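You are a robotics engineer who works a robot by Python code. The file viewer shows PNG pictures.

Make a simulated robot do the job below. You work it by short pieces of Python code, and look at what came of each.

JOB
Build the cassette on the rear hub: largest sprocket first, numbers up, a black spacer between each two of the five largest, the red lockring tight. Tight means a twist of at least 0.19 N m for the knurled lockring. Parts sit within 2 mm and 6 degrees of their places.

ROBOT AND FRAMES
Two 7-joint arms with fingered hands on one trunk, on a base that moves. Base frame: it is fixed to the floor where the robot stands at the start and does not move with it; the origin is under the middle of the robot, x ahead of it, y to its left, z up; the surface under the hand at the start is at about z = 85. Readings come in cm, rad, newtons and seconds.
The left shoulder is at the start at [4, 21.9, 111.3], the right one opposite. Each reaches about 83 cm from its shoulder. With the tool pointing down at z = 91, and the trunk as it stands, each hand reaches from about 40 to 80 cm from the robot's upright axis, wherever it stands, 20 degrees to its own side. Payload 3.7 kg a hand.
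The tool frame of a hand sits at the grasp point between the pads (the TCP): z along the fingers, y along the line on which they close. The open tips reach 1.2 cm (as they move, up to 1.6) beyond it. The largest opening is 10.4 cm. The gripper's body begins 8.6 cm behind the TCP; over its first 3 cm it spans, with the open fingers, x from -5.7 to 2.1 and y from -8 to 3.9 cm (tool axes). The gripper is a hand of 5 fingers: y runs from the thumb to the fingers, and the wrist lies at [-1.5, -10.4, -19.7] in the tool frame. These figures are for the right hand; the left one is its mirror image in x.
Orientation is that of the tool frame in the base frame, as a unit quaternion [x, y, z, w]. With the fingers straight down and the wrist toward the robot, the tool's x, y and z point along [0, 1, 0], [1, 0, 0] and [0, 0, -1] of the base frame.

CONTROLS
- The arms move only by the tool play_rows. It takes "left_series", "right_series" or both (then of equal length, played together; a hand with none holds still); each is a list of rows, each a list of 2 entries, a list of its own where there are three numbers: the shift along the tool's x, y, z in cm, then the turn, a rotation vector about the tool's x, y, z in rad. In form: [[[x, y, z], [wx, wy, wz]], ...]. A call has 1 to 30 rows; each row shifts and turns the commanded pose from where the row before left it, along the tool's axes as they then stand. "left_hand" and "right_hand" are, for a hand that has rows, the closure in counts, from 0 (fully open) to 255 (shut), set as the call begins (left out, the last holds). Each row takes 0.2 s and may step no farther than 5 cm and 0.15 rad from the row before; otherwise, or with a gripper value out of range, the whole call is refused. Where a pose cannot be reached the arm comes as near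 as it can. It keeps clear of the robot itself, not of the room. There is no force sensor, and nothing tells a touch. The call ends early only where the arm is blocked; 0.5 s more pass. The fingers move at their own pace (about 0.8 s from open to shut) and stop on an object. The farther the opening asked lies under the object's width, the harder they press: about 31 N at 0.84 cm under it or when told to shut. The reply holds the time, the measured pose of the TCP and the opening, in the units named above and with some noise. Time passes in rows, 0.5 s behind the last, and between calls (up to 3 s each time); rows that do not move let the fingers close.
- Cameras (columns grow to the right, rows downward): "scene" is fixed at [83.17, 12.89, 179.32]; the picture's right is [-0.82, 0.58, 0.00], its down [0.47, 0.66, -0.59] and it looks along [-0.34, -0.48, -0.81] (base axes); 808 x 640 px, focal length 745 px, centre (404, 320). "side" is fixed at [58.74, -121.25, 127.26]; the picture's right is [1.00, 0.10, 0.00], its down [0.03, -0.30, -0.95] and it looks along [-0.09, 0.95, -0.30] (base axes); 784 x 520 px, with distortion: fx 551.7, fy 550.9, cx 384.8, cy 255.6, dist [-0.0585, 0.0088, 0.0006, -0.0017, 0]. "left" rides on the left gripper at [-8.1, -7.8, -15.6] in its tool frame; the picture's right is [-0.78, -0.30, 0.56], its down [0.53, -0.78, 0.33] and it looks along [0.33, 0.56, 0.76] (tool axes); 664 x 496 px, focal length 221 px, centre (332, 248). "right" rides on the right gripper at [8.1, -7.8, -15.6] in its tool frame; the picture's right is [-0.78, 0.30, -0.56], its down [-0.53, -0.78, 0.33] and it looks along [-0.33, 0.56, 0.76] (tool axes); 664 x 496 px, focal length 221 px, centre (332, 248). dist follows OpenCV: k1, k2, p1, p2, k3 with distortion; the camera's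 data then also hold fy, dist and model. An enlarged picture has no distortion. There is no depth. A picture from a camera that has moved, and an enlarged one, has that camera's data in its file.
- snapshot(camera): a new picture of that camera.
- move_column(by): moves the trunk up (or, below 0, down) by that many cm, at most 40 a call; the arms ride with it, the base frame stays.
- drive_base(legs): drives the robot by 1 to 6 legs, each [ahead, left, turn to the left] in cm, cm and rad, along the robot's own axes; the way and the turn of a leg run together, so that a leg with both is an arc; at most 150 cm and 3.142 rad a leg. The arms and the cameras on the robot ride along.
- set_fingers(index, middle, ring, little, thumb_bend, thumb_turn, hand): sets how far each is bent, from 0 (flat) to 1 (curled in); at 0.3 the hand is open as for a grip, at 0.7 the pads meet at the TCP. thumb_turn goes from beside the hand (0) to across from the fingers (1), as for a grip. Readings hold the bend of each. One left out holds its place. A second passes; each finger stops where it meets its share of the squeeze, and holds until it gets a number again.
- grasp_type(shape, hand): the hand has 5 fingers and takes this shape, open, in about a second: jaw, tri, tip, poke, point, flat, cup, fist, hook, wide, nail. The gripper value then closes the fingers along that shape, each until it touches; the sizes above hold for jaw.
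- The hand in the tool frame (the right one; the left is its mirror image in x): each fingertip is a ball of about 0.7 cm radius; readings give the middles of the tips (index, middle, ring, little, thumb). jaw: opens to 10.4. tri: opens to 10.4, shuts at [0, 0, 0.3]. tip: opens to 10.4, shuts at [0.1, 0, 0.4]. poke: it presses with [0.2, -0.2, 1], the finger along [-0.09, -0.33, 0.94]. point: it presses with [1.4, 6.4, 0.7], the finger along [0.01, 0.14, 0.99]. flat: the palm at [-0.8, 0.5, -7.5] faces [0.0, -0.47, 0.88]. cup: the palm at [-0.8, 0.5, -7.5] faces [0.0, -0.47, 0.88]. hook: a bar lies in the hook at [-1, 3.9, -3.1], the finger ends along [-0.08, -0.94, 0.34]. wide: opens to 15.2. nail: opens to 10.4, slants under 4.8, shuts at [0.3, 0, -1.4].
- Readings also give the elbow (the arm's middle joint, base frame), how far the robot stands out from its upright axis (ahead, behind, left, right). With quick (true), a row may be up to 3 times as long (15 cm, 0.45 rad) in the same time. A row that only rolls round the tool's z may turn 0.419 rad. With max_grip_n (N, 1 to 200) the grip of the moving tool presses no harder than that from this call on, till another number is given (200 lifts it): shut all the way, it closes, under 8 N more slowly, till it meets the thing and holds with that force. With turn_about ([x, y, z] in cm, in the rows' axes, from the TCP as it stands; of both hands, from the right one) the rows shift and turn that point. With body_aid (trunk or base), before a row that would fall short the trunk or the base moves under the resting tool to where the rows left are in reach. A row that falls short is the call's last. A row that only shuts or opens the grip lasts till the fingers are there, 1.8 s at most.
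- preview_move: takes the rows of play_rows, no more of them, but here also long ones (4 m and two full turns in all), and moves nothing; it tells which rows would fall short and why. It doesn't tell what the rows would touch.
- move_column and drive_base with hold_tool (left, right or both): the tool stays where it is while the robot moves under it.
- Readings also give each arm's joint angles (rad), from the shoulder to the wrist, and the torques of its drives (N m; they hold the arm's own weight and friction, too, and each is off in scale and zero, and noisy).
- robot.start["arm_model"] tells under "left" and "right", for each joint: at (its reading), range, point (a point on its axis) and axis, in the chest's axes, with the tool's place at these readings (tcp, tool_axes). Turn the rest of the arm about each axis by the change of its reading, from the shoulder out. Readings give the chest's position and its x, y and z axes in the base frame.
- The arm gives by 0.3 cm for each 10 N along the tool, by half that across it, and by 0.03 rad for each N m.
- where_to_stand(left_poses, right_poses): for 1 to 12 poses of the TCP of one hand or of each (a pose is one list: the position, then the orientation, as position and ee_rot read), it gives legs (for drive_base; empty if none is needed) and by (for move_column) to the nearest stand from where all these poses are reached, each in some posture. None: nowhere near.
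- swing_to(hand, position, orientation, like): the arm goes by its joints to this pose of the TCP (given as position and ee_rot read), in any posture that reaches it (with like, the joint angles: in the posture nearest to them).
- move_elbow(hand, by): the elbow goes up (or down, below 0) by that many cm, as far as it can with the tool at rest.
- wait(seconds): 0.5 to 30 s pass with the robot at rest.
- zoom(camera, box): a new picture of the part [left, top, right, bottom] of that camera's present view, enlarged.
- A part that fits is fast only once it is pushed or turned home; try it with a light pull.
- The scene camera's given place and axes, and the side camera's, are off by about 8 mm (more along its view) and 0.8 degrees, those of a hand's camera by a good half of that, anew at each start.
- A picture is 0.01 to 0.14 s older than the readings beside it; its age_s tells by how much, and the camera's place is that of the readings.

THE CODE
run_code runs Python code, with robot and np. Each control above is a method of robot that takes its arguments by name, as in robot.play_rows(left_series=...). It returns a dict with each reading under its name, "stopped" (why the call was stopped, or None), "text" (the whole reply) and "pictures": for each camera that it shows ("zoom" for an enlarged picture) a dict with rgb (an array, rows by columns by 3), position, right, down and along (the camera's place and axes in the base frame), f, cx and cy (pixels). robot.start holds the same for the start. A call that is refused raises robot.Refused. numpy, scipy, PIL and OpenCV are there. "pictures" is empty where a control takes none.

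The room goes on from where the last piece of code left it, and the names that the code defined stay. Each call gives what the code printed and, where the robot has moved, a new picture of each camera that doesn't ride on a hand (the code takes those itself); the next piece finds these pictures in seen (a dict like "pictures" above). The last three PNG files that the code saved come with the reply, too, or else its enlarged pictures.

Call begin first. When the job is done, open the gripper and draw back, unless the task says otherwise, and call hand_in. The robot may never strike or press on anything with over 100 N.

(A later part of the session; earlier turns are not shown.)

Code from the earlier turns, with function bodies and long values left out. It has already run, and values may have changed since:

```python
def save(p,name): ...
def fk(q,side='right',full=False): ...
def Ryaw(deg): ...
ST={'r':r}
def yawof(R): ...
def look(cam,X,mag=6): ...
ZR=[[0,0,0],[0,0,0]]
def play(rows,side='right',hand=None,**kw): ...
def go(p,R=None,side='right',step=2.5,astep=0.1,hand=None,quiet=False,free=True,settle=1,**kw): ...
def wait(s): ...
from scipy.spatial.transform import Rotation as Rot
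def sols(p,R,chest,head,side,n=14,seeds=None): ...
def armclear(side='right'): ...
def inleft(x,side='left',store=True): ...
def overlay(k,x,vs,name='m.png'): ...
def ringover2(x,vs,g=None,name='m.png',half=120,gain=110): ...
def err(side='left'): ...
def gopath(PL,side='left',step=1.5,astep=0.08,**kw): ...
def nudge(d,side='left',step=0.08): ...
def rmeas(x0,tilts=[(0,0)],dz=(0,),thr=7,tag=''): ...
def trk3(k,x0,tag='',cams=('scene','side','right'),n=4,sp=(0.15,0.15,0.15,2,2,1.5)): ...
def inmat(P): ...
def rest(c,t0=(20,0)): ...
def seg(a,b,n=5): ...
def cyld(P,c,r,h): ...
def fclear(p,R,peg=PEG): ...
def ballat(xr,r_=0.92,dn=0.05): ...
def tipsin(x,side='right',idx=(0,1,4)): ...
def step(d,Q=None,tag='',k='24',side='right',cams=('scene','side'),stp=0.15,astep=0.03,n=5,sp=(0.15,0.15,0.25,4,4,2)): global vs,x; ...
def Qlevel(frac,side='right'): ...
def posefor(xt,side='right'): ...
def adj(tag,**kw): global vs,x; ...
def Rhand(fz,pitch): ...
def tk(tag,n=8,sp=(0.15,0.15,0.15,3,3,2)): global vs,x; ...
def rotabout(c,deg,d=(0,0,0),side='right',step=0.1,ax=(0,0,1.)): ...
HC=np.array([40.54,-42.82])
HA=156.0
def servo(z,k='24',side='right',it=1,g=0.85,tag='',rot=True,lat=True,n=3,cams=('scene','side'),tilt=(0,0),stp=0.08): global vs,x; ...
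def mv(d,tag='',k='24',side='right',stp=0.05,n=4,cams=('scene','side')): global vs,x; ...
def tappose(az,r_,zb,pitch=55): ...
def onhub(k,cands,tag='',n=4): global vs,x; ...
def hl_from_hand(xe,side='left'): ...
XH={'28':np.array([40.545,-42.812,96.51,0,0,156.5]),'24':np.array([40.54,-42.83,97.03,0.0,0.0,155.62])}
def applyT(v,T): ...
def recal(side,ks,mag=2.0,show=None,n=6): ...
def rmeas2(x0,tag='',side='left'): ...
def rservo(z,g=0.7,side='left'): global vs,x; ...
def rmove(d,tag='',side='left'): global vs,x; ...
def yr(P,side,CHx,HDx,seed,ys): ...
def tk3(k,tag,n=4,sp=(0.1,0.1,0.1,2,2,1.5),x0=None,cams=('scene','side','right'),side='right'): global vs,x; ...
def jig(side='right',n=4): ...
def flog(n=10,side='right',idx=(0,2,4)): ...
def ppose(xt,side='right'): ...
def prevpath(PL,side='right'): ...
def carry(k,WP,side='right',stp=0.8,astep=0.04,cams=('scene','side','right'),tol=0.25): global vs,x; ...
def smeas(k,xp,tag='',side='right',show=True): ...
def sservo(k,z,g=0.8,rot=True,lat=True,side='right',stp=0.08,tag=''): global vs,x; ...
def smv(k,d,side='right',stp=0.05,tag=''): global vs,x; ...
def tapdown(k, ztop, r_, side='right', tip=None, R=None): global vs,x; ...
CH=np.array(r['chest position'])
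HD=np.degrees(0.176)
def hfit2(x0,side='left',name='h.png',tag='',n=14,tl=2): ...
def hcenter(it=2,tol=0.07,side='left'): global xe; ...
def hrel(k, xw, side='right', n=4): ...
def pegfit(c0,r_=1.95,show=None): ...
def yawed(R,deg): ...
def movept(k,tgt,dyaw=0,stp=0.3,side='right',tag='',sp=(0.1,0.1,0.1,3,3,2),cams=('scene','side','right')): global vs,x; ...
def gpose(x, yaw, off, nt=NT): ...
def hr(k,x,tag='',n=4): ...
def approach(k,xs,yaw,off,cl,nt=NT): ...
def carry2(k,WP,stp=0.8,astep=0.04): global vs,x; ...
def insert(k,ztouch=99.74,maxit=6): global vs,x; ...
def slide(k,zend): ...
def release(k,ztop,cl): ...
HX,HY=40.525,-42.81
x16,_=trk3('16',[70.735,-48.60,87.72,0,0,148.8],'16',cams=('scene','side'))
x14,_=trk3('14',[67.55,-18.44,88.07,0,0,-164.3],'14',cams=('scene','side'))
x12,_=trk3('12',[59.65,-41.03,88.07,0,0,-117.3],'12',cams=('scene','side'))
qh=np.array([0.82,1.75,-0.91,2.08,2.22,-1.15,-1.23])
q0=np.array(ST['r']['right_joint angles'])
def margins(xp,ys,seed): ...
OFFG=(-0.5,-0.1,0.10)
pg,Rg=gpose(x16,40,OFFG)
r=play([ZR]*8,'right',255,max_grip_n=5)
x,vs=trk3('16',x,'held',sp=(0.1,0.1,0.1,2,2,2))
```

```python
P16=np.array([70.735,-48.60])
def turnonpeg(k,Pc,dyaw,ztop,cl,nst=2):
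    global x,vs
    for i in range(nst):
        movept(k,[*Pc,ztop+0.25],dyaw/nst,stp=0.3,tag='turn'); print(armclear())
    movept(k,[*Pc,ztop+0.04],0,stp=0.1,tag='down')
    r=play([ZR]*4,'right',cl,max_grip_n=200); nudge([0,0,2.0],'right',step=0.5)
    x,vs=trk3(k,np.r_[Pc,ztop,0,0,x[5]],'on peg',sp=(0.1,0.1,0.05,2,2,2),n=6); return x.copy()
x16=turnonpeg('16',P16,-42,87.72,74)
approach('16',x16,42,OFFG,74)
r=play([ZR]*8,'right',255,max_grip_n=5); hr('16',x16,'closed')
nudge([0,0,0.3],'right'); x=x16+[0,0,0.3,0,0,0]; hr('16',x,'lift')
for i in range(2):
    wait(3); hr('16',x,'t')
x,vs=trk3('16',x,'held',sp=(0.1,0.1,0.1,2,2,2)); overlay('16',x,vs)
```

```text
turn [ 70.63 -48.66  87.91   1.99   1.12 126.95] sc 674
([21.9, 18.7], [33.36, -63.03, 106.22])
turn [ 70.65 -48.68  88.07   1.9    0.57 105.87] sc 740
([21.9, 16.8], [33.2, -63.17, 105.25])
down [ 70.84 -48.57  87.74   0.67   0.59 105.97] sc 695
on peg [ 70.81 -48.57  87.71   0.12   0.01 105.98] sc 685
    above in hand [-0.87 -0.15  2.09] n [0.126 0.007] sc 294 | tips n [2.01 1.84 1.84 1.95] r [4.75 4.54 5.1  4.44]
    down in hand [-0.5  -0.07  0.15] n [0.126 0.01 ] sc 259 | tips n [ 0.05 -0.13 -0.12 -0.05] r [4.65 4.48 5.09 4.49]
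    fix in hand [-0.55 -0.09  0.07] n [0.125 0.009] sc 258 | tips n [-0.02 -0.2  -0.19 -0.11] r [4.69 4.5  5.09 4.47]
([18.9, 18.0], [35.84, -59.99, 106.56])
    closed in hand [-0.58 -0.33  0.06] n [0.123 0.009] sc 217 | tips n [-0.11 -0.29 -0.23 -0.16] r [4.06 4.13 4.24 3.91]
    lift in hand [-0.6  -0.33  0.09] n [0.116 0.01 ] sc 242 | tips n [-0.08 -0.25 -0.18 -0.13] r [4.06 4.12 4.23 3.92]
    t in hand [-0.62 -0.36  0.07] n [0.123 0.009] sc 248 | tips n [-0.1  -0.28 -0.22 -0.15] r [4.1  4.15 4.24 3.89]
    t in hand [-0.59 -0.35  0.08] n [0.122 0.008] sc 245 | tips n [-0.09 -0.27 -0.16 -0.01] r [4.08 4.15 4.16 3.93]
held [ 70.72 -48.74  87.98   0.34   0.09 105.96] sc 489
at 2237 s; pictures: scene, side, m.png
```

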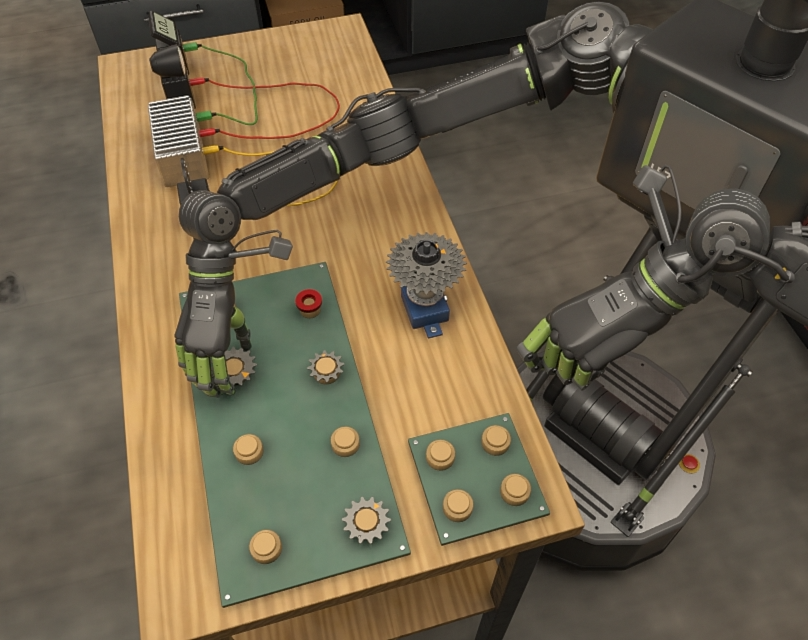

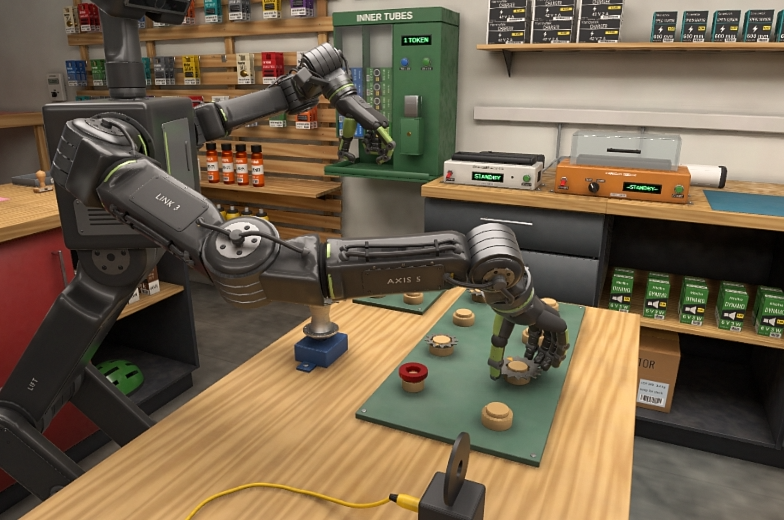

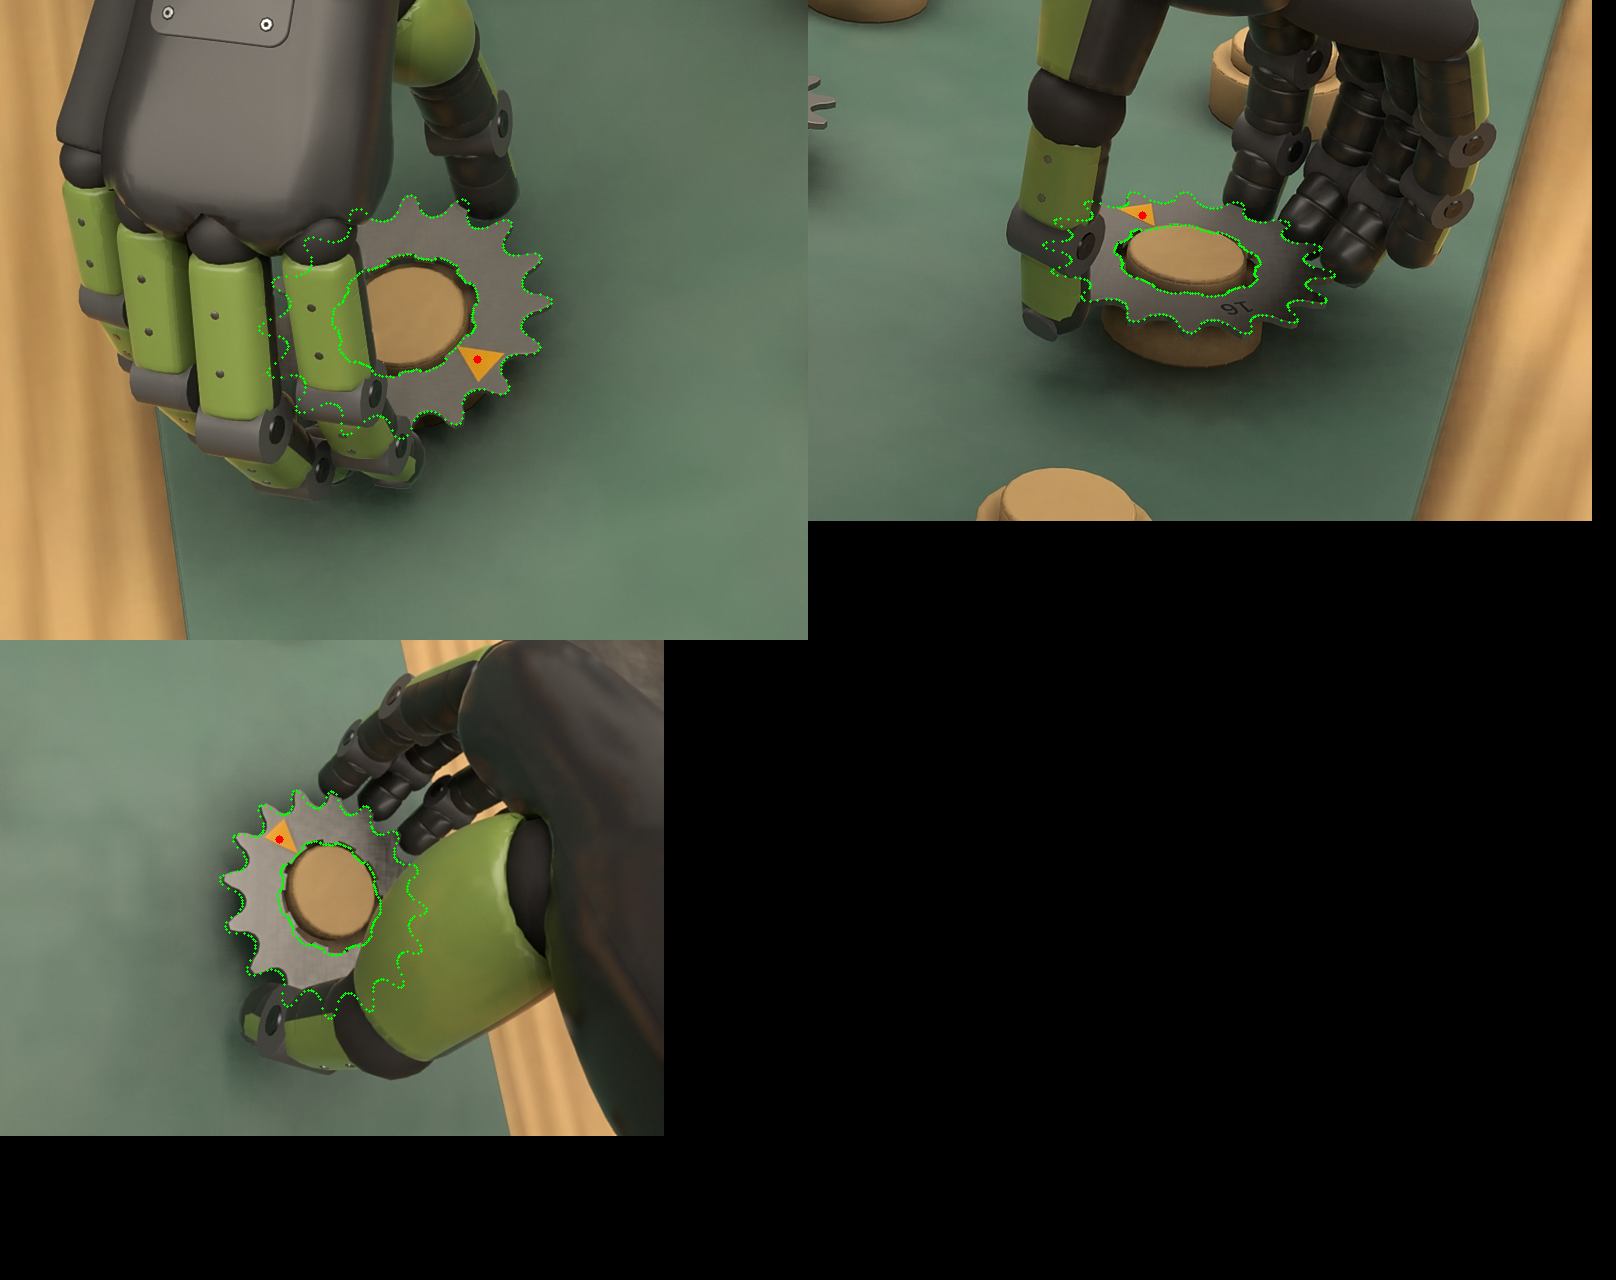

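```python
inleft(x,'right'); nudge([0,0,0.9],'right',step=0.15)
z0=x[5]
WP=[[69.5,-48,92,0,0,z0],[55,-44,94,0,0,z0+22],[53.5,-43,102.3,0,0,z0+28],[*HC,102.3,0,0,HA],[*HC,101.0,0,0,HA]]
print(prevpath([ppose(w) for w in WP]+[ppose([*HC,98.9,0,0,HA])]))
ok=carry2('16',WP)
if ok:
    x,vs=smeas('16',x); sservo('16',100.1,stp=0.2); sservo('16',99.92)
overlay('16',x,vs)
```

```text
in right [-0.46 -0.28  0.09] n [ 0.111  0.01  -0.994] zero dir 83.4 [[0.57, 3.55, 0.44], [-1.08, 3.77, 0.42], [0.14, -4.21, 0.24]]
every row is in reach
right fingertips at the last pose, as now bent (base frame): [[39.3, -38.9, 98.8], [41.0, -38.7, 98.6], [42.7, -39.2, 98.7], [44.3, -39.0, 99.8], [40.0, -46.6, 98.8]]
    start in hand [-0.59 -0.35  0.1 ] n [0.123 0.009] sc 241 | tips n [-0.07 -0.25 -0.14  0.01] r [4.08 4.14 4.15 3.94]
    [ 69.5 -48.   92. ] in hand [-0.6  -0.34  0.11] n [0.119 0.002] sc 237 | tips n [-0.09 -0.27 -0.15  0.04] r [4.07 4.14 4.15 3.94]
    [ 55 -44  94] in hand [-0.6  -0.36  0.03] n [ 0.118 -0.004] sc 215 | tips n [-0.2  -0.37 -0.07 -0.08] r [4.09 4.15 4.17 3.79]
    [ 53.5 -43.  102.3] in hand [-0.64 -0.31  0.11] n [ 0.12  -0.014] sc 203 | tips n [-0.15 -0.33 -0.03  0.04] r [4.06 4.1  4.12 3.83]
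    [ 40.5 -42.8 102.3] in hand [-0.6  -0.36 -0.  ] n [ 0.114 -0.002] sc 165 | tips n [-0.22 -0.39 -0.08 -0.11] r [4.1  4.15 4.18 3.78]
    [ 40.5 -42.8 101. ] in hand [-0.61 -0.35  0.02] n [ 0.116 -0.004] sc 188 | tips n [-0.2  -0.37 -0.07 -0.08] r [4.09 4.14 4.16 3.79]
end [ 40.5  -42.84 101.06   0.71  -0.   156.1 ] sc 297
      in right [-0.44 -0.26  0.04] n [ 0.113 -0.003 -0.994] zero dir 83.6 [[0.57, 3.55, 0.44], [-1.08, 3.77, 0.42], [-0.01, -4.09, 0.28]]
([31.7, 22.7], [25.25, -72.84, 109.78])
 | fixed off [ 0.015 -0.028] z 101.07 tilt [0.9 0.3] zero 156.3 | hand+side off [ 0.007 -0.016] z 101.07 tilt [0.7 0.1] zero 156.4 | all off [ 0.011 -0.019] z 101.07 tilt [0.7 0.2] zero 156.4 420
100.10 | fixed off [0.046 0.107] z 100.06 tilt [-0.3 -1.2] zero 155.7 | hand+side off [0.065 0.077] z 100.07 tilt [-0.5 -1.1] zero 155.6 | all off [0.078 0.1  ] z 100.06 tilt [-0.8 -0.9] zero 155.8 373
99.92 | fixed off [ 0.002 -0.124] z 99.91 tilt [ 0.1 -0.6] zero 155.7 | hand+side off [ 0.004 -0.131] z 99.92 tilt [-0.  -0.5] zero 155.9 | all off [ 0.006 -0.127] z 99.92 tilt [-0.  -0.5] zero 155.9 436
at 2256 s; pictures: scene, side, m.png
```

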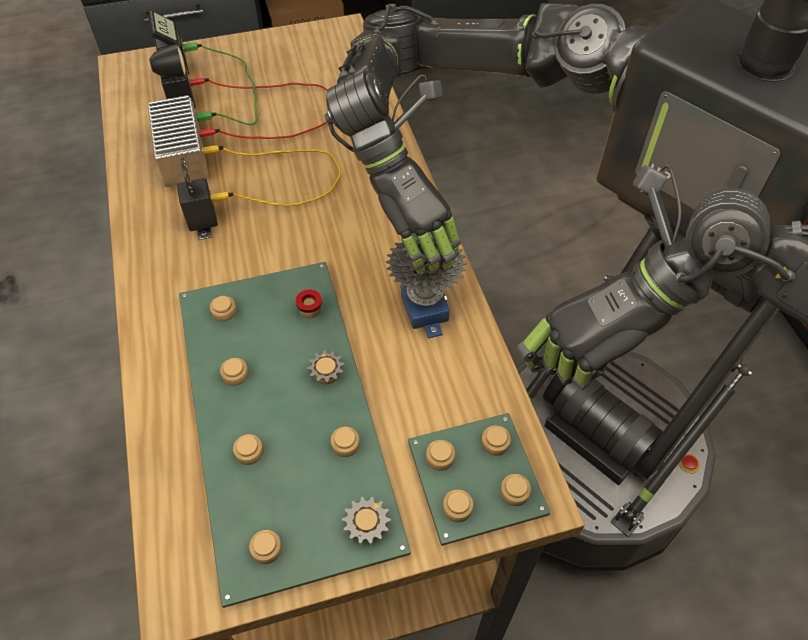

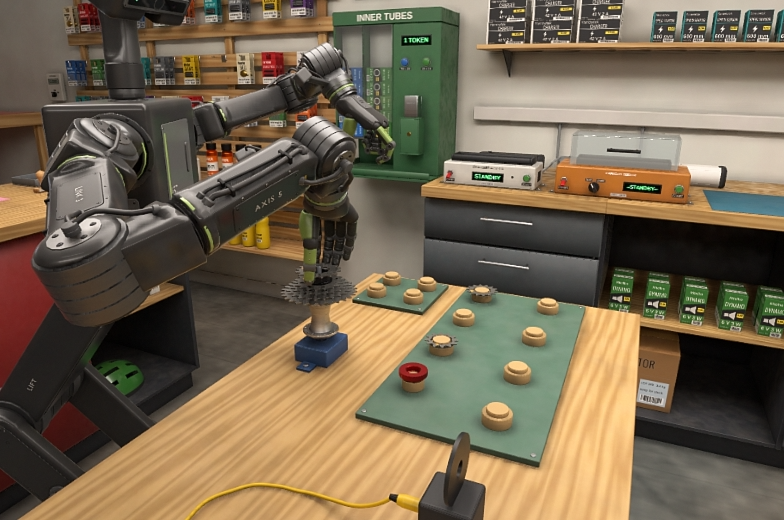

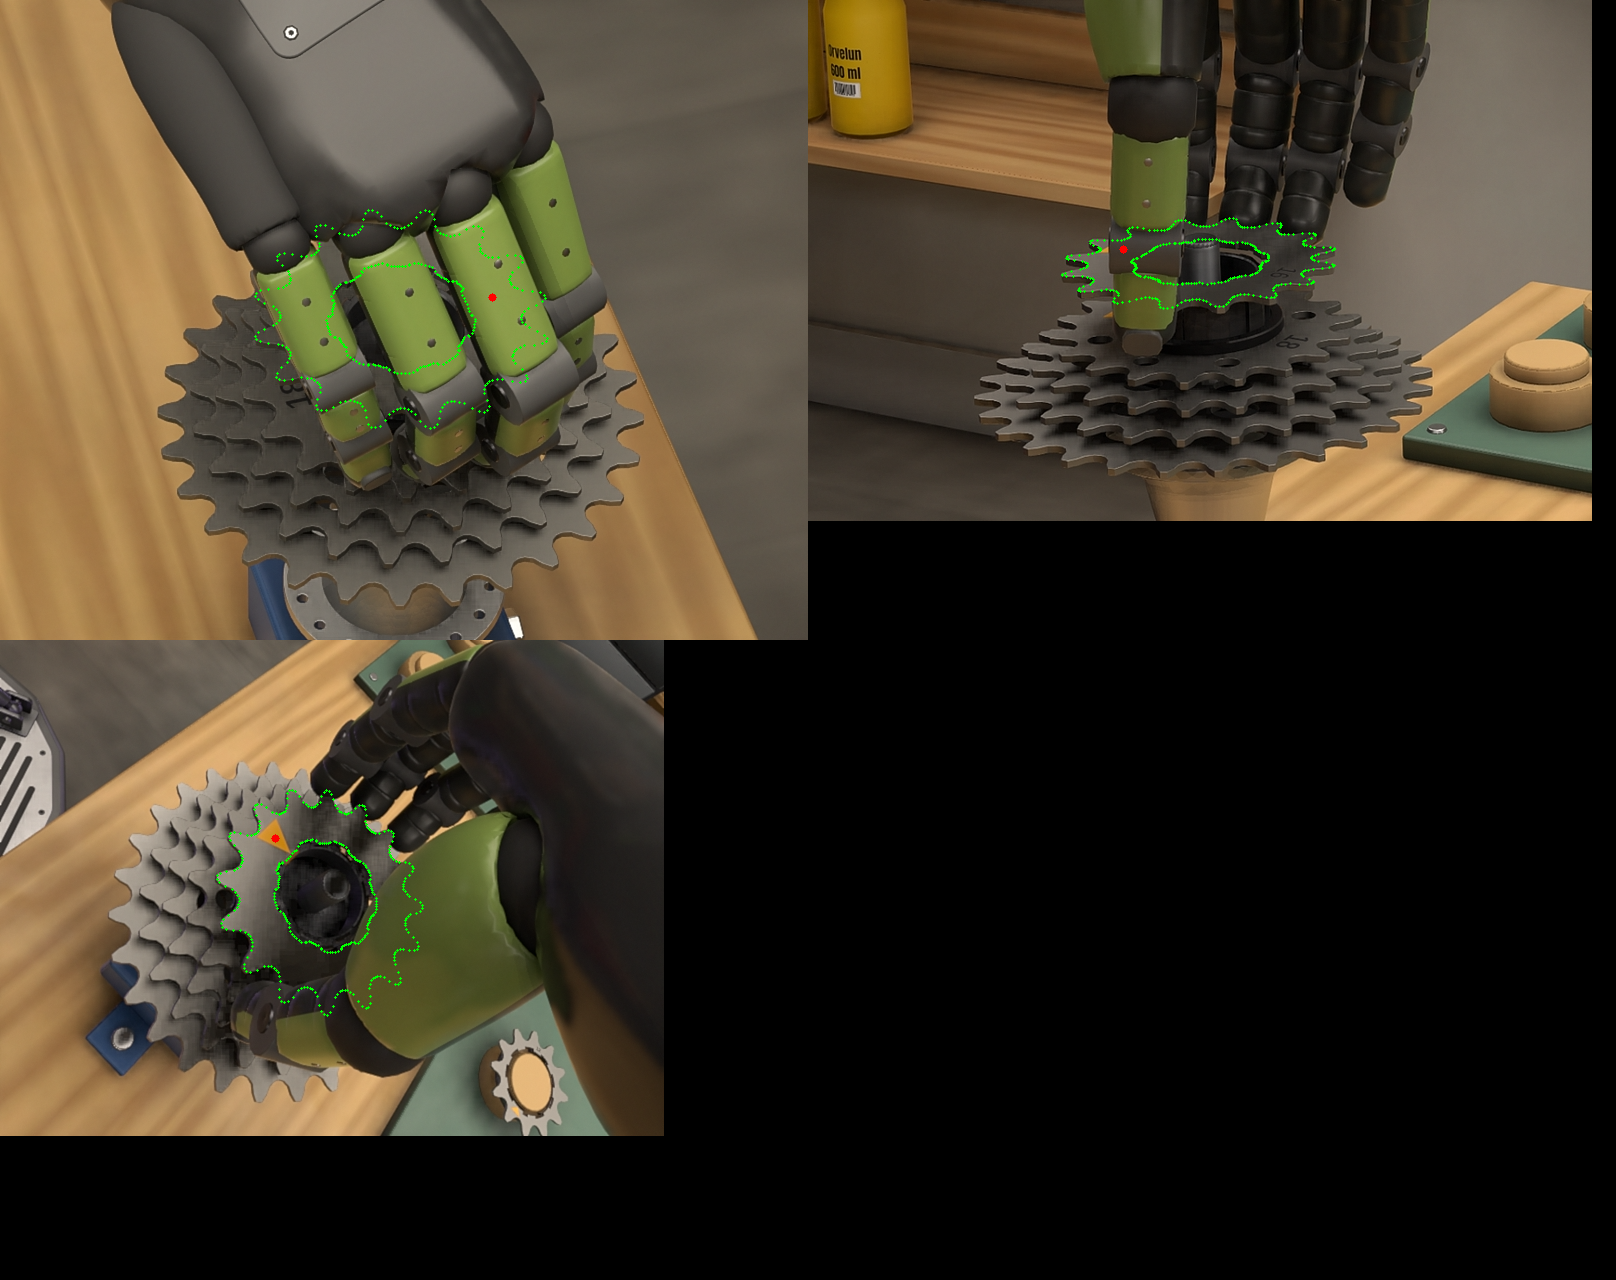

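```python
ok=insert('16'); hr('16',x)
if ok: ok=slide('16',99.32)
hr('16',x); overlay('16',x,vs)
```

```text
99.82 | fixed off [0.017 0.035] z 99.77 tilt [ 0.2 -0.5] zero 156.4 | hand+side off [0.033 0.008] z 99.78 tilt [ 0.  -0.5] zero 156.3 | all off [0.044 0.033] z 99.77 tilt [-0.1 -0.3] zero 156.5 393
99.81 | fixed off [0.007 0.024] z 99.78 tilt [ 0.2 -0.6] zero 156.5 | hand+side off [0.04  0.004] z 99.79 tilt [-0.2 -0.5] zero 156.3 | all off [0.038 0.022] z 99.78 tilt [-0.1 -0.4] zero 156.6 373
99.81 | fixed off [-0.039 -0.04 ] z 99.84 tilt [ 0.2 -0.3] zero 156.5 | hand+side off [-0.028 -0.066] z 99.85 tilt [ 0.1 -0.4] zero 156.3 | all off [-0.029 -0.054] z 99.84 tilt [ 0.2 -0.2] zero 156.4 432
99.81 | fixed off [-0.063 -0.046] z 99.86 tilt [0.7 1.4] zero 155.6 | hand+side off [-0.062 -0.054] z 99.86 tilt [0.6 1.4] zero 155.5 | all off [-0.06  -0.048] z 99.86 tilt [0.6 1.4] zero 155.6 438
99.59 | fixed off [-0.022  0.016] z 99.58 tilt [ 1.  -0.3] zero 156.1 | hand+side off [-0.017  0.022] z 99.59 tilt [ 0.7 -0.3] zero 156.0 | all off [-0.015  0.023] z 99.58 tilt [ 0.8 -0.3] zero 156.0 435
engaged
     in hand [-0.61 -0.35  0.04] n [ 0.132 -0.006] sc 196 | tips n [-0.12 -0.37 -0.16 -0.05] r [4.19 4.14 4.11 3.74]
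[ 0.   0.  -0.2] | fixed off [0.012 0.027] z 99.39 tilt [ 0.8 -0.3] zero 156.0 | hand+side off [0.014 0.037] z 99.39 tilt [ 0.7 -0.3] zero 156.1 | all off [0.014 0.033] z 99.40 tilt [ 0.8 -0.3] zero 156.0 428
[ 0.    0.   -0.08] | fixed off [0.014 0.023] z 99.24 tilt [0.8 0.5] zero 156.0 | hand+side off [0.021 0.026] z 99.24 tilt [0.7 0.4] zero 155.9 | all off [0.022 0.025] z 99.24 tilt [0.8 0.6] zero 156.0 388
     in hand [-0.62 -0.35  0.03] n [ 0.122 -0.005] sc 169 | tips n [-0.15 -0.38 -0.09 -0.08] r [4.19 4.14 4.12 3.74]
at 2263 s; pictures: scene, side, m.png
```

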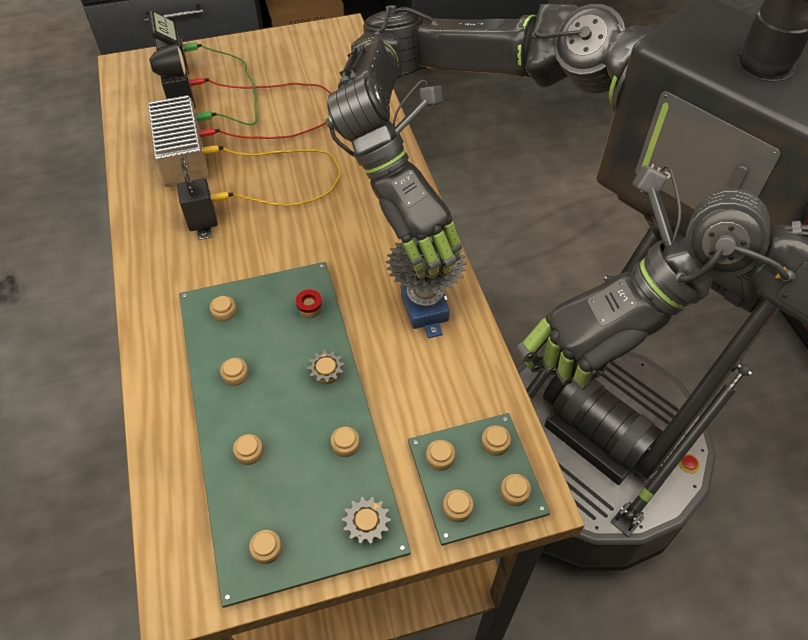

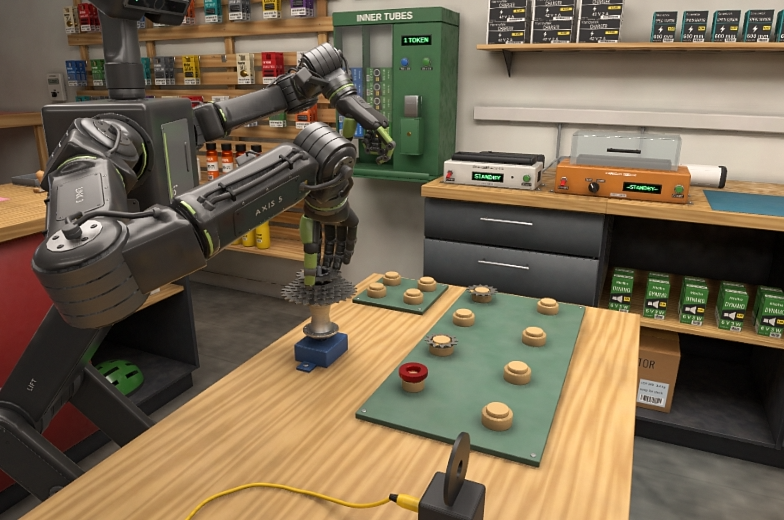

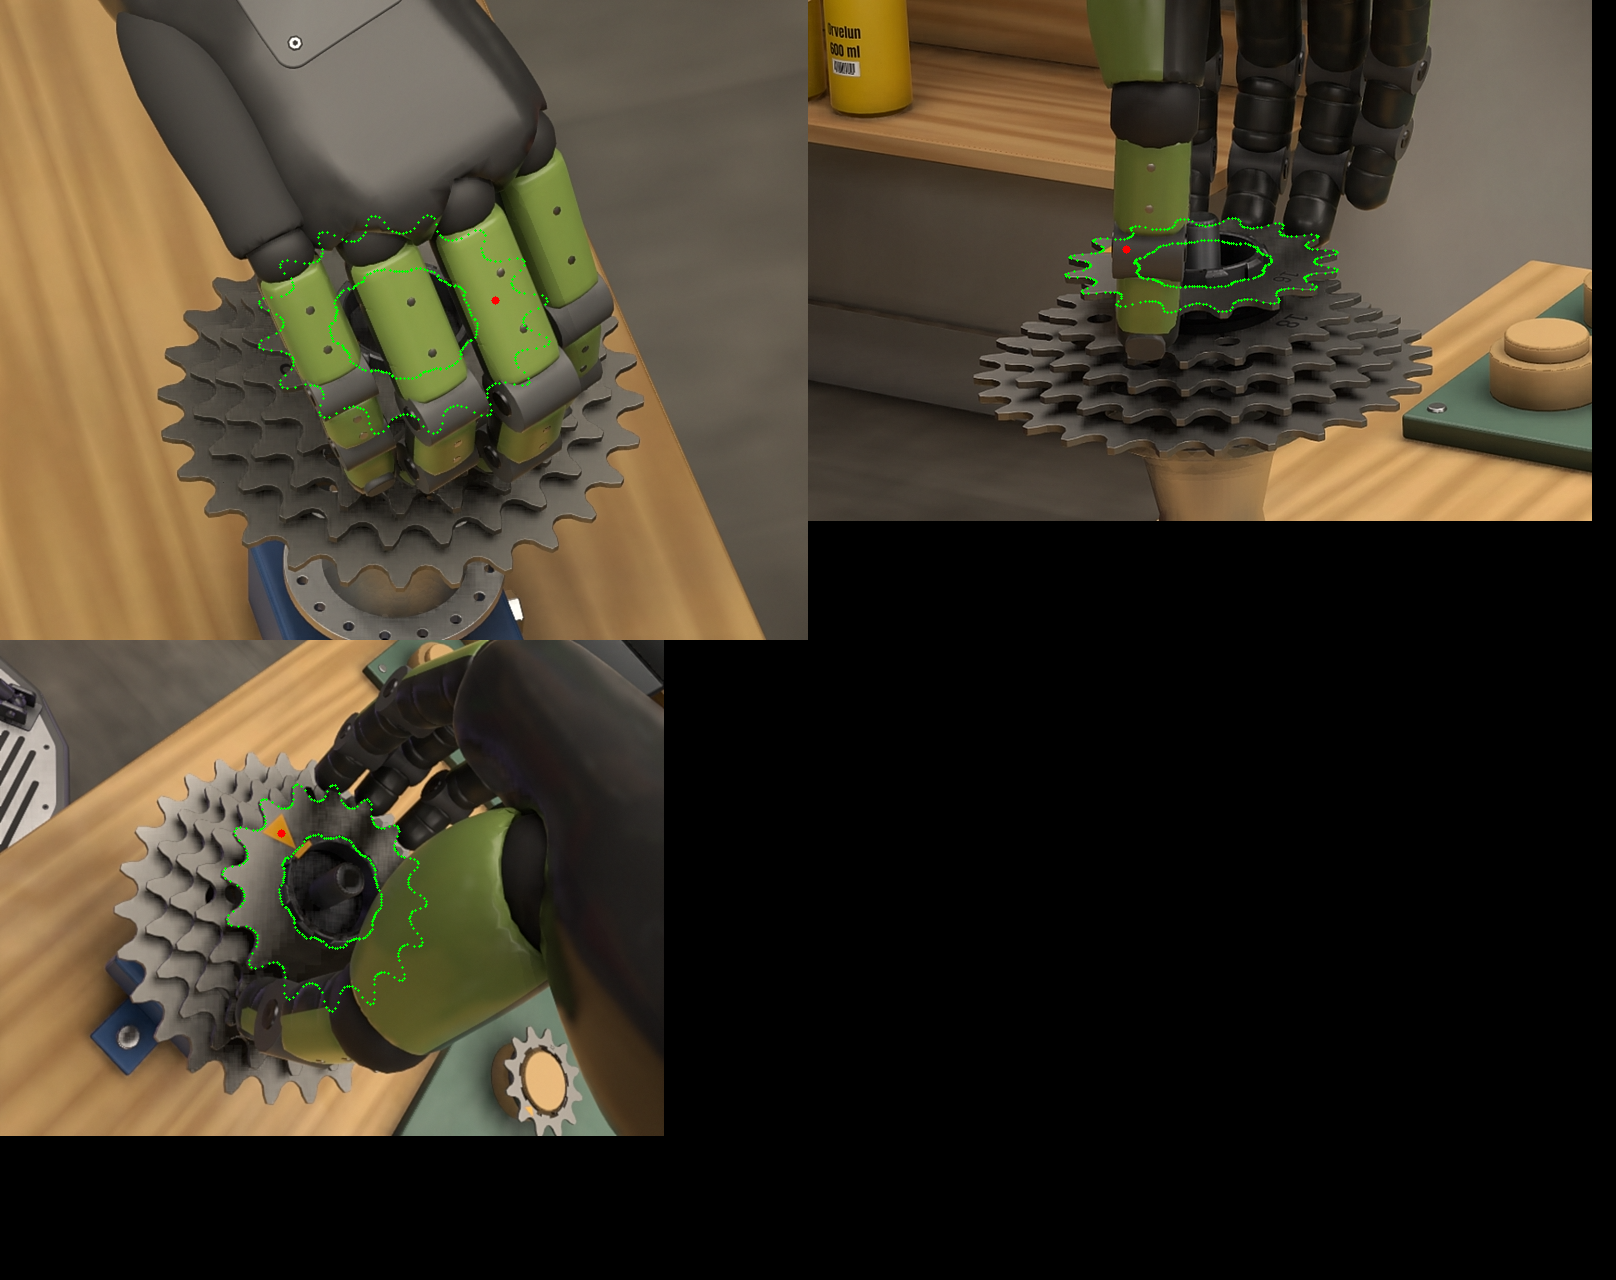

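```python
release('16',98.58,72)
overlay('16',x,vs)
```

```text
released [ 40.54 -42.81  98.56   0.2    0.07 156.32] sc 385
at 2267 s; pictures: scene, side, m.png
```

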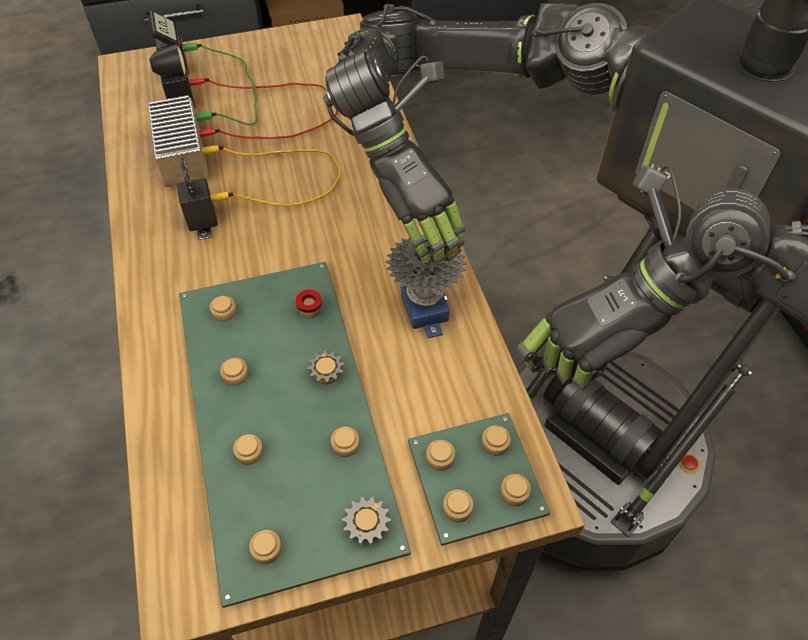

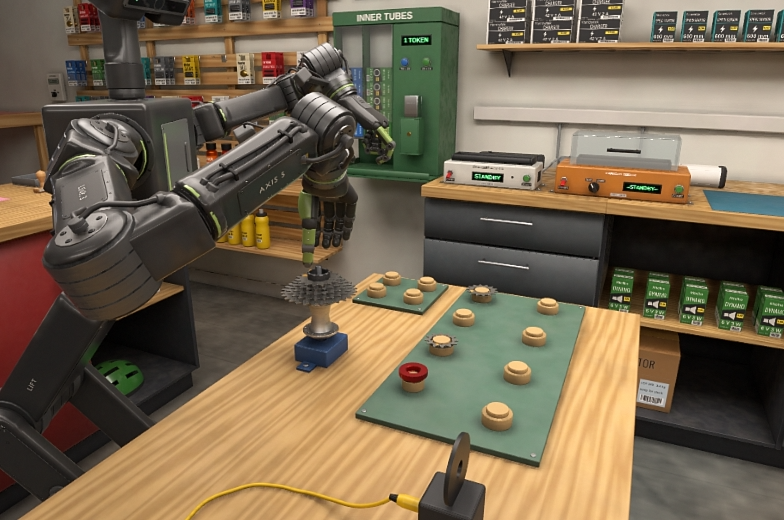

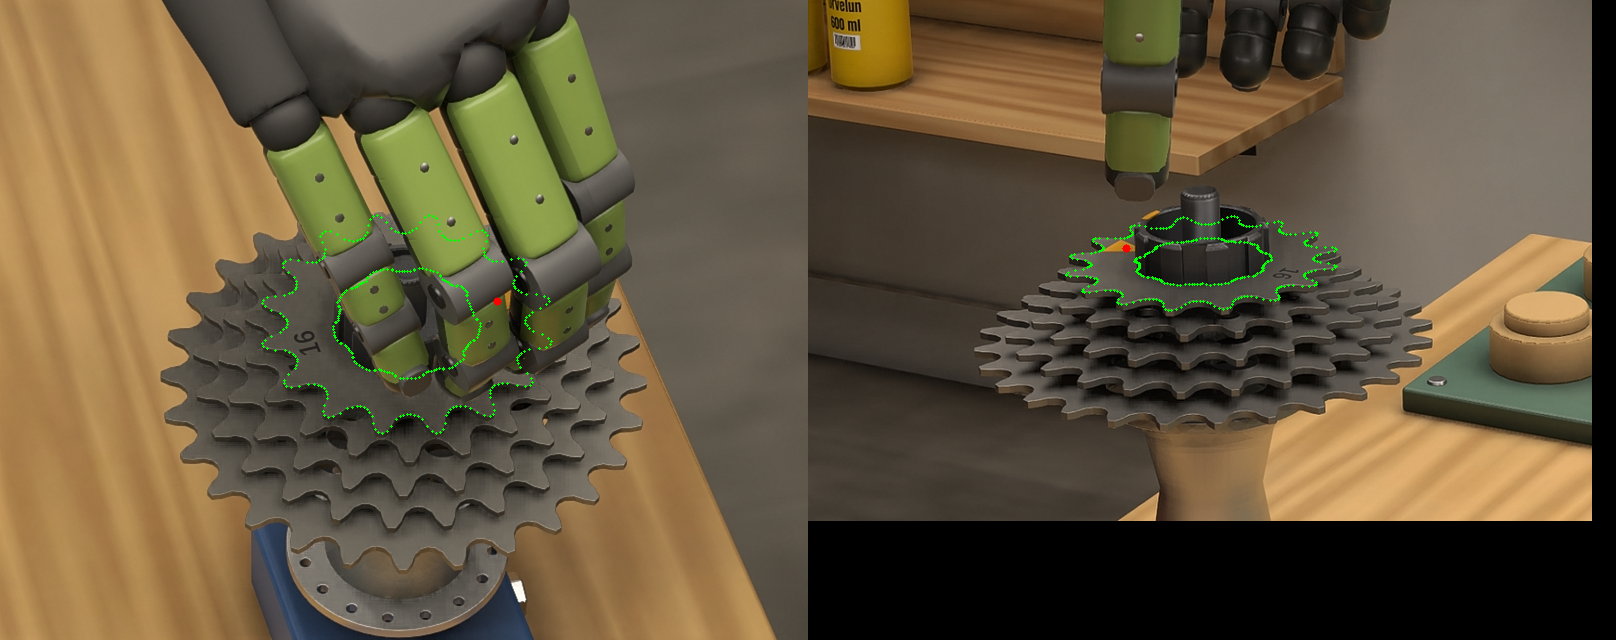

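```python
XH['16']=np.r_[x[:3],0,0,x[5]]; STK=['16','18','21','24','28']
nudge([0,0,3],'right',step=1.0)
gopath([([52,-42,106],Ryaw(70))],'right',step=2.0)
ST['r']=robot.move_elbow(hand='right',by=10); print(ST['r']['stopped'],ST['r']['right_elbow'],ST['r']['right_joint angles']); err('right')
def clr(q,side='right'):
    Rc=Rot.from_euler('z',HD,degrees=True).as_matrix(); P=fk(q,side,True)[2]@Rc.T+CH; H=np.array([40.54,-42.82,100.4]); out=[]
    for a,b in ((P[1],P[3]),(P[3],P[5])):
        t=np.clip((H-a)@(b-a)/((b-a)@(b-a)),0,1);out.append(round(float(np.linalg.norm(a+t*(b-a)-H)),1))
    return out
def foll(PLs,side='right',q=None):
    q=np.array(ST['r'][side+'_joint angles']) if q is None else q
    for p,R in PLs:
        s=sols(p,R,CH,HD,side,n=0,seeds=[q])
        if not s: print('fail',np.round(p)); return
        q=s[0][1]; print(np.round(p,1),'yaw %.0f'%yawof(R),round(s[0][0],2),np.round(q,2),np.round(s[0][2]),clr(q,side))
foll([([60,-30,100],Ryaw(60))]+[gpose(x14,y_,OFFG) for y_ in (55,35,15,0)])
print()
foll([([56,-41,100],Ryaw(80))]+[gpose(x12,y_,OFFG) for y_ in (100,80,60,40,20,5)])
save(look('scene',[*HC,98.5],6),'m.png')
```

```text
q [1.164, 0.977, -0.696, 1.74, 1.67, -1.525, -0.368] [30.73, -68.79, 110.99] [1.12, -25.73, 116.89]
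   err [ 0.04 -0.04  0.08] [0.01 0.08 0.29] [[0.55, 4.39, 0.39], [-1.08, 4.42, 0.52], [0.02, -4.58, 0.34]]
None [27.77, -71.45, 120.87] [1.84, 1.129, -1.627, 1.738, 1.998, -1.152, -0.473]
   err [ 0.03 -0.06  0.07] [0.01 0.08 0.29] [[0.55, 4.39, 0.39], [-1.08, 4.42, 0.52], [-0.01, -4.47, 0.36]]
[ 60 -30 100] yaw 60 0.83 [ 1.72  0.73 -1.74  1.48  1.79 -0.88 -0.17] [ 37. -62. 121.] [27.2, 22.1]
[ 67.2 -18.1  88.2] yaw 55 0.59 [ 1.42  0.19 -1.65  0.68  1.94 -0.81 -0.43] [ 40. -45. 113.] [12.7, 12.1]
[ 67.3 -18.   88.2] yaw 35 0.64 [ 1.54  0.24 -1.93  0.93  1.68 -0.6   0.33] [ 41. -47. 116.] [16.1, 14.4]
[ 67.5 -17.9  88.2] yaw 15 0.42 [ 1.65  0.17 -2.14  1.03  1.39 -0.62  1.09] [ 41. -45. 119.] [18.7, 16.6]
[ 67.6 -18.   88.2] yaw -0 0.37 [ 1.67  0.1  -2.2   1.03  1.29 -0.76  1.45] [ 40. -43. 120.] [19.2, 17.5]

[ 56 -41 100] yaw 80 0.78 [ 1.67  1.   -1.65  1.52  2.08 -1.1  -0.81] [ 32. -69. 119.] [30.8, 25.0]
[ 59.1 -41.   88.2] yaw 100 0.6 [ 1.41  0.67 -1.64  0.88  2.27 -1.37 -1.46] [ 37. -60. 113.] [21.7, 18.9]
[ 59.2 -40.9  88.2] yaw 80 0.64 [ 1.43  0.82 -1.67  1.15  2.22 -1.06 -1.09] [ 35. -64. 114.] [25.3, 19.9]
[ 59.3 -40.7  88.2] yaw 60 0.78 [ 1.49  0.93 -1.78  1.38  2.07 -0.77 -0.64] [ 33. -67. 116.] [28.0, 19.0]
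[ 59.4 -40.6  88.2] yaw 40 0.56 [ 1.64  0.96 -2.01  1.57  1.72 -0.53  0.04] [ 33. -68. 118.] [29.7, 16.5]
[ 59.6 -40.6  88.2] yaw 20 0.44 [ 1.73  0.94 -2.13  1.71  1.13 -0.56  0.93] [ 33. -67. 120.] [30.1, 13.4]
[ 59.7 -40.5  88.2] yaw 5 0.5 [ 1.69  0.92 -2.07  1.77  0.89 -0.77  1.36] [ 33. -67. 119.] [29.5, 11.6]
at 2272 s; pictures: scene, side, m.png
```

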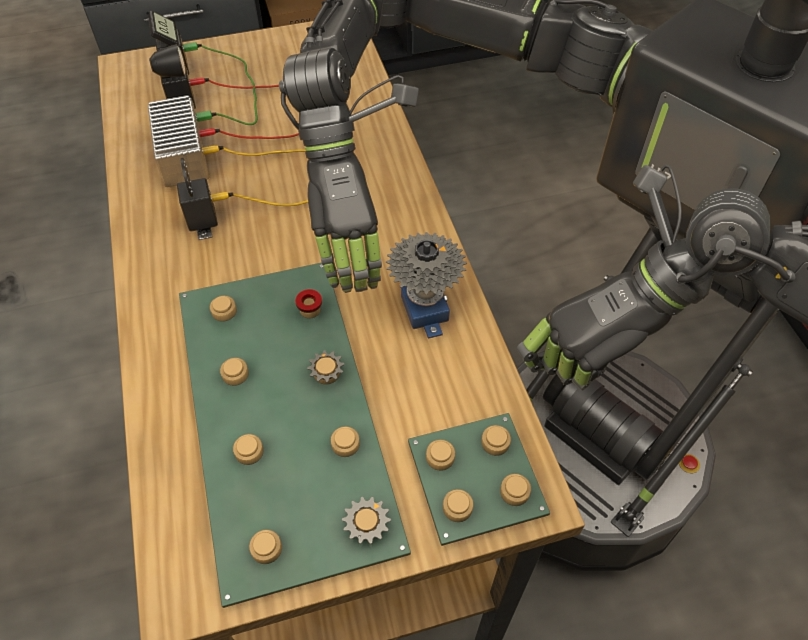

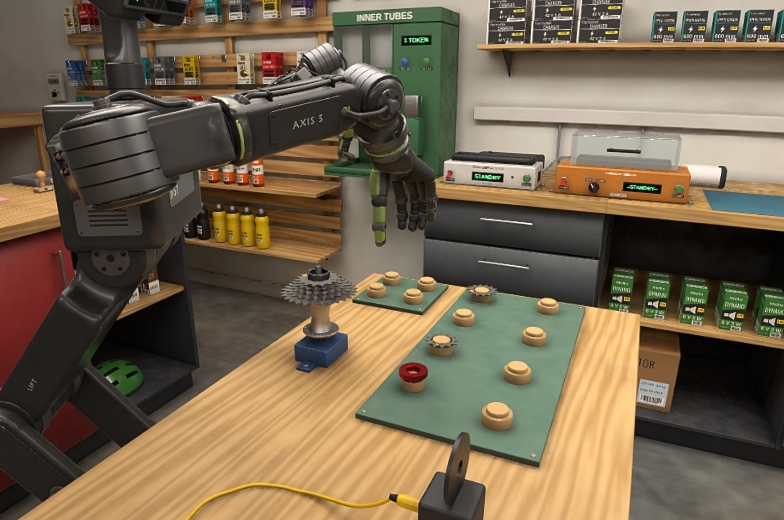

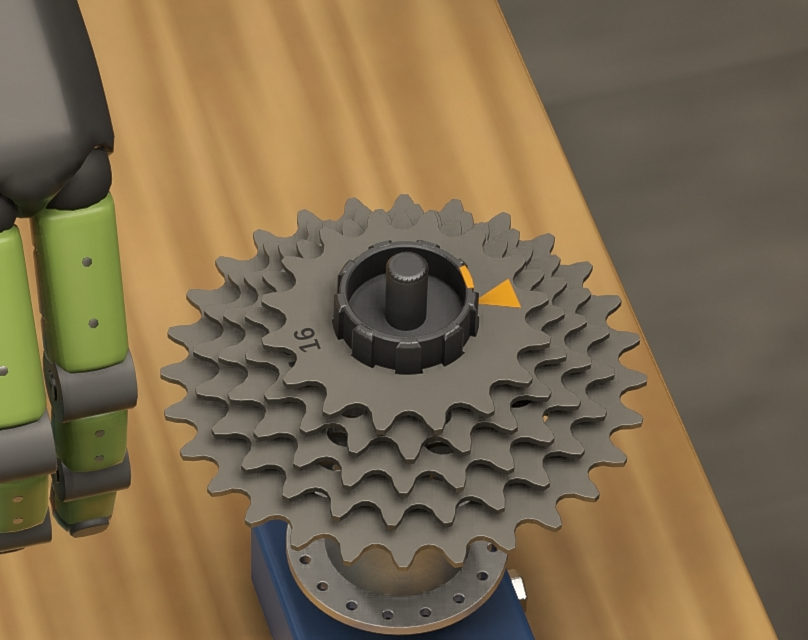

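```python
def safego(PL,minc=9.0,step=1.5):
    for p,R in PL:
        go(p,R,step=step,quiet=True); a=armclear(); print(np.round(p,1),a)
        if min(a[0])<minc+1.5:
            ST['r']=robot.move_elbow(hand='right',by=5); a=armclear(); print('  raised',a)
            if min(a[0])<minc: raise RuntimeError('arm close to hub')
OFFG=(-0.45,-0.12,0.12)
pg,Rg=gpose(x14,48,OFFG)
safego([([60,-30,102],Ryaw(58)),(pg+[0,0,9],Rg),(pg+[0,0,4],Rg)])
approach('14',x14,48,OFFG,92)
r=play([ZR]*8,'right',255,max_grip_n=5); hr('14',x14,'closed')
nudge([0,0,0.25],'right'); x=x14+[0,0,0.25,0,0,0]; hr('14',x,'lift')
for i in range(2):
    wait(3); hr('14',x,'t')
x,vs=trk3('14',x,'held',sp=(0.1,0.1,0.1,2,2,2)); overlay('14',x,vs)
```

```text
[ 60 -30 102] ([27.2, 23.2], [36.21, -61.73, 121.12])
[ 67.3 -18.1  97.2] ([18.6, 18.1], [40.31, -48.01, 118.39])
[ 67.3 -18.1  92.2] ([15.6, 14.9], [40.37, -47.39, 115.43])
    above in hand [-0.7  -0.19  2.22] n [0.123 0.011] sc 273 | tips n [2.09 1.92 2.03 2.02] r [4.33 4.19 4.82 3.94]
    down in hand [-0.43 -0.11  0.2 ] n [0.123 0.011] sc 252 | tips n [ 0.05 -0.12 -0.01 -0.02] r [4.27 4.14 4.78 4.  ]
    fix in hand [-0.53 -0.14  0.13] n [0.118 0.011] sc 234 | tips n [-0.01 -0.17 -0.05 -0.07] r [4.33 4.15 4.75 3.98]
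([13.4, 12.5], [40.09, -47.04, 113.29])
    closed in hand [-0.59 -0.2   0.15] n [0.119 0.012] sc 206 | tips n [-0.03 -0.15 -0.   -0.04] r [3.75 3.78 3.74 3.36]
    lift in hand [-0.62 -0.17  0.18] n [0.16  0.025] sc 205 | tips n [ 0.11 -0.11 -0.01 -0.02] r [3.73 3.83 3.71 3.41]
    t in hand [-0.59 -0.19  0.19] n [0.163 0.022] sc 206 | tips n [ 0.17 -0.17 -0.02  0.  ] r [3.7  3.73 3.74 3.33]
    t in hand [-0.61 -0.15  0.2 ] n [0.198 0.057] sc 210 | tips n [ 0.37 -0.06  0.03 -0.08] r [3.59 3.83 3.7  3.37]
held [  67.56  -18.48   88.24   -4.93   -1.8  -165.23] sc 366
at 2295 s; pictures: scene, side, m.png
```

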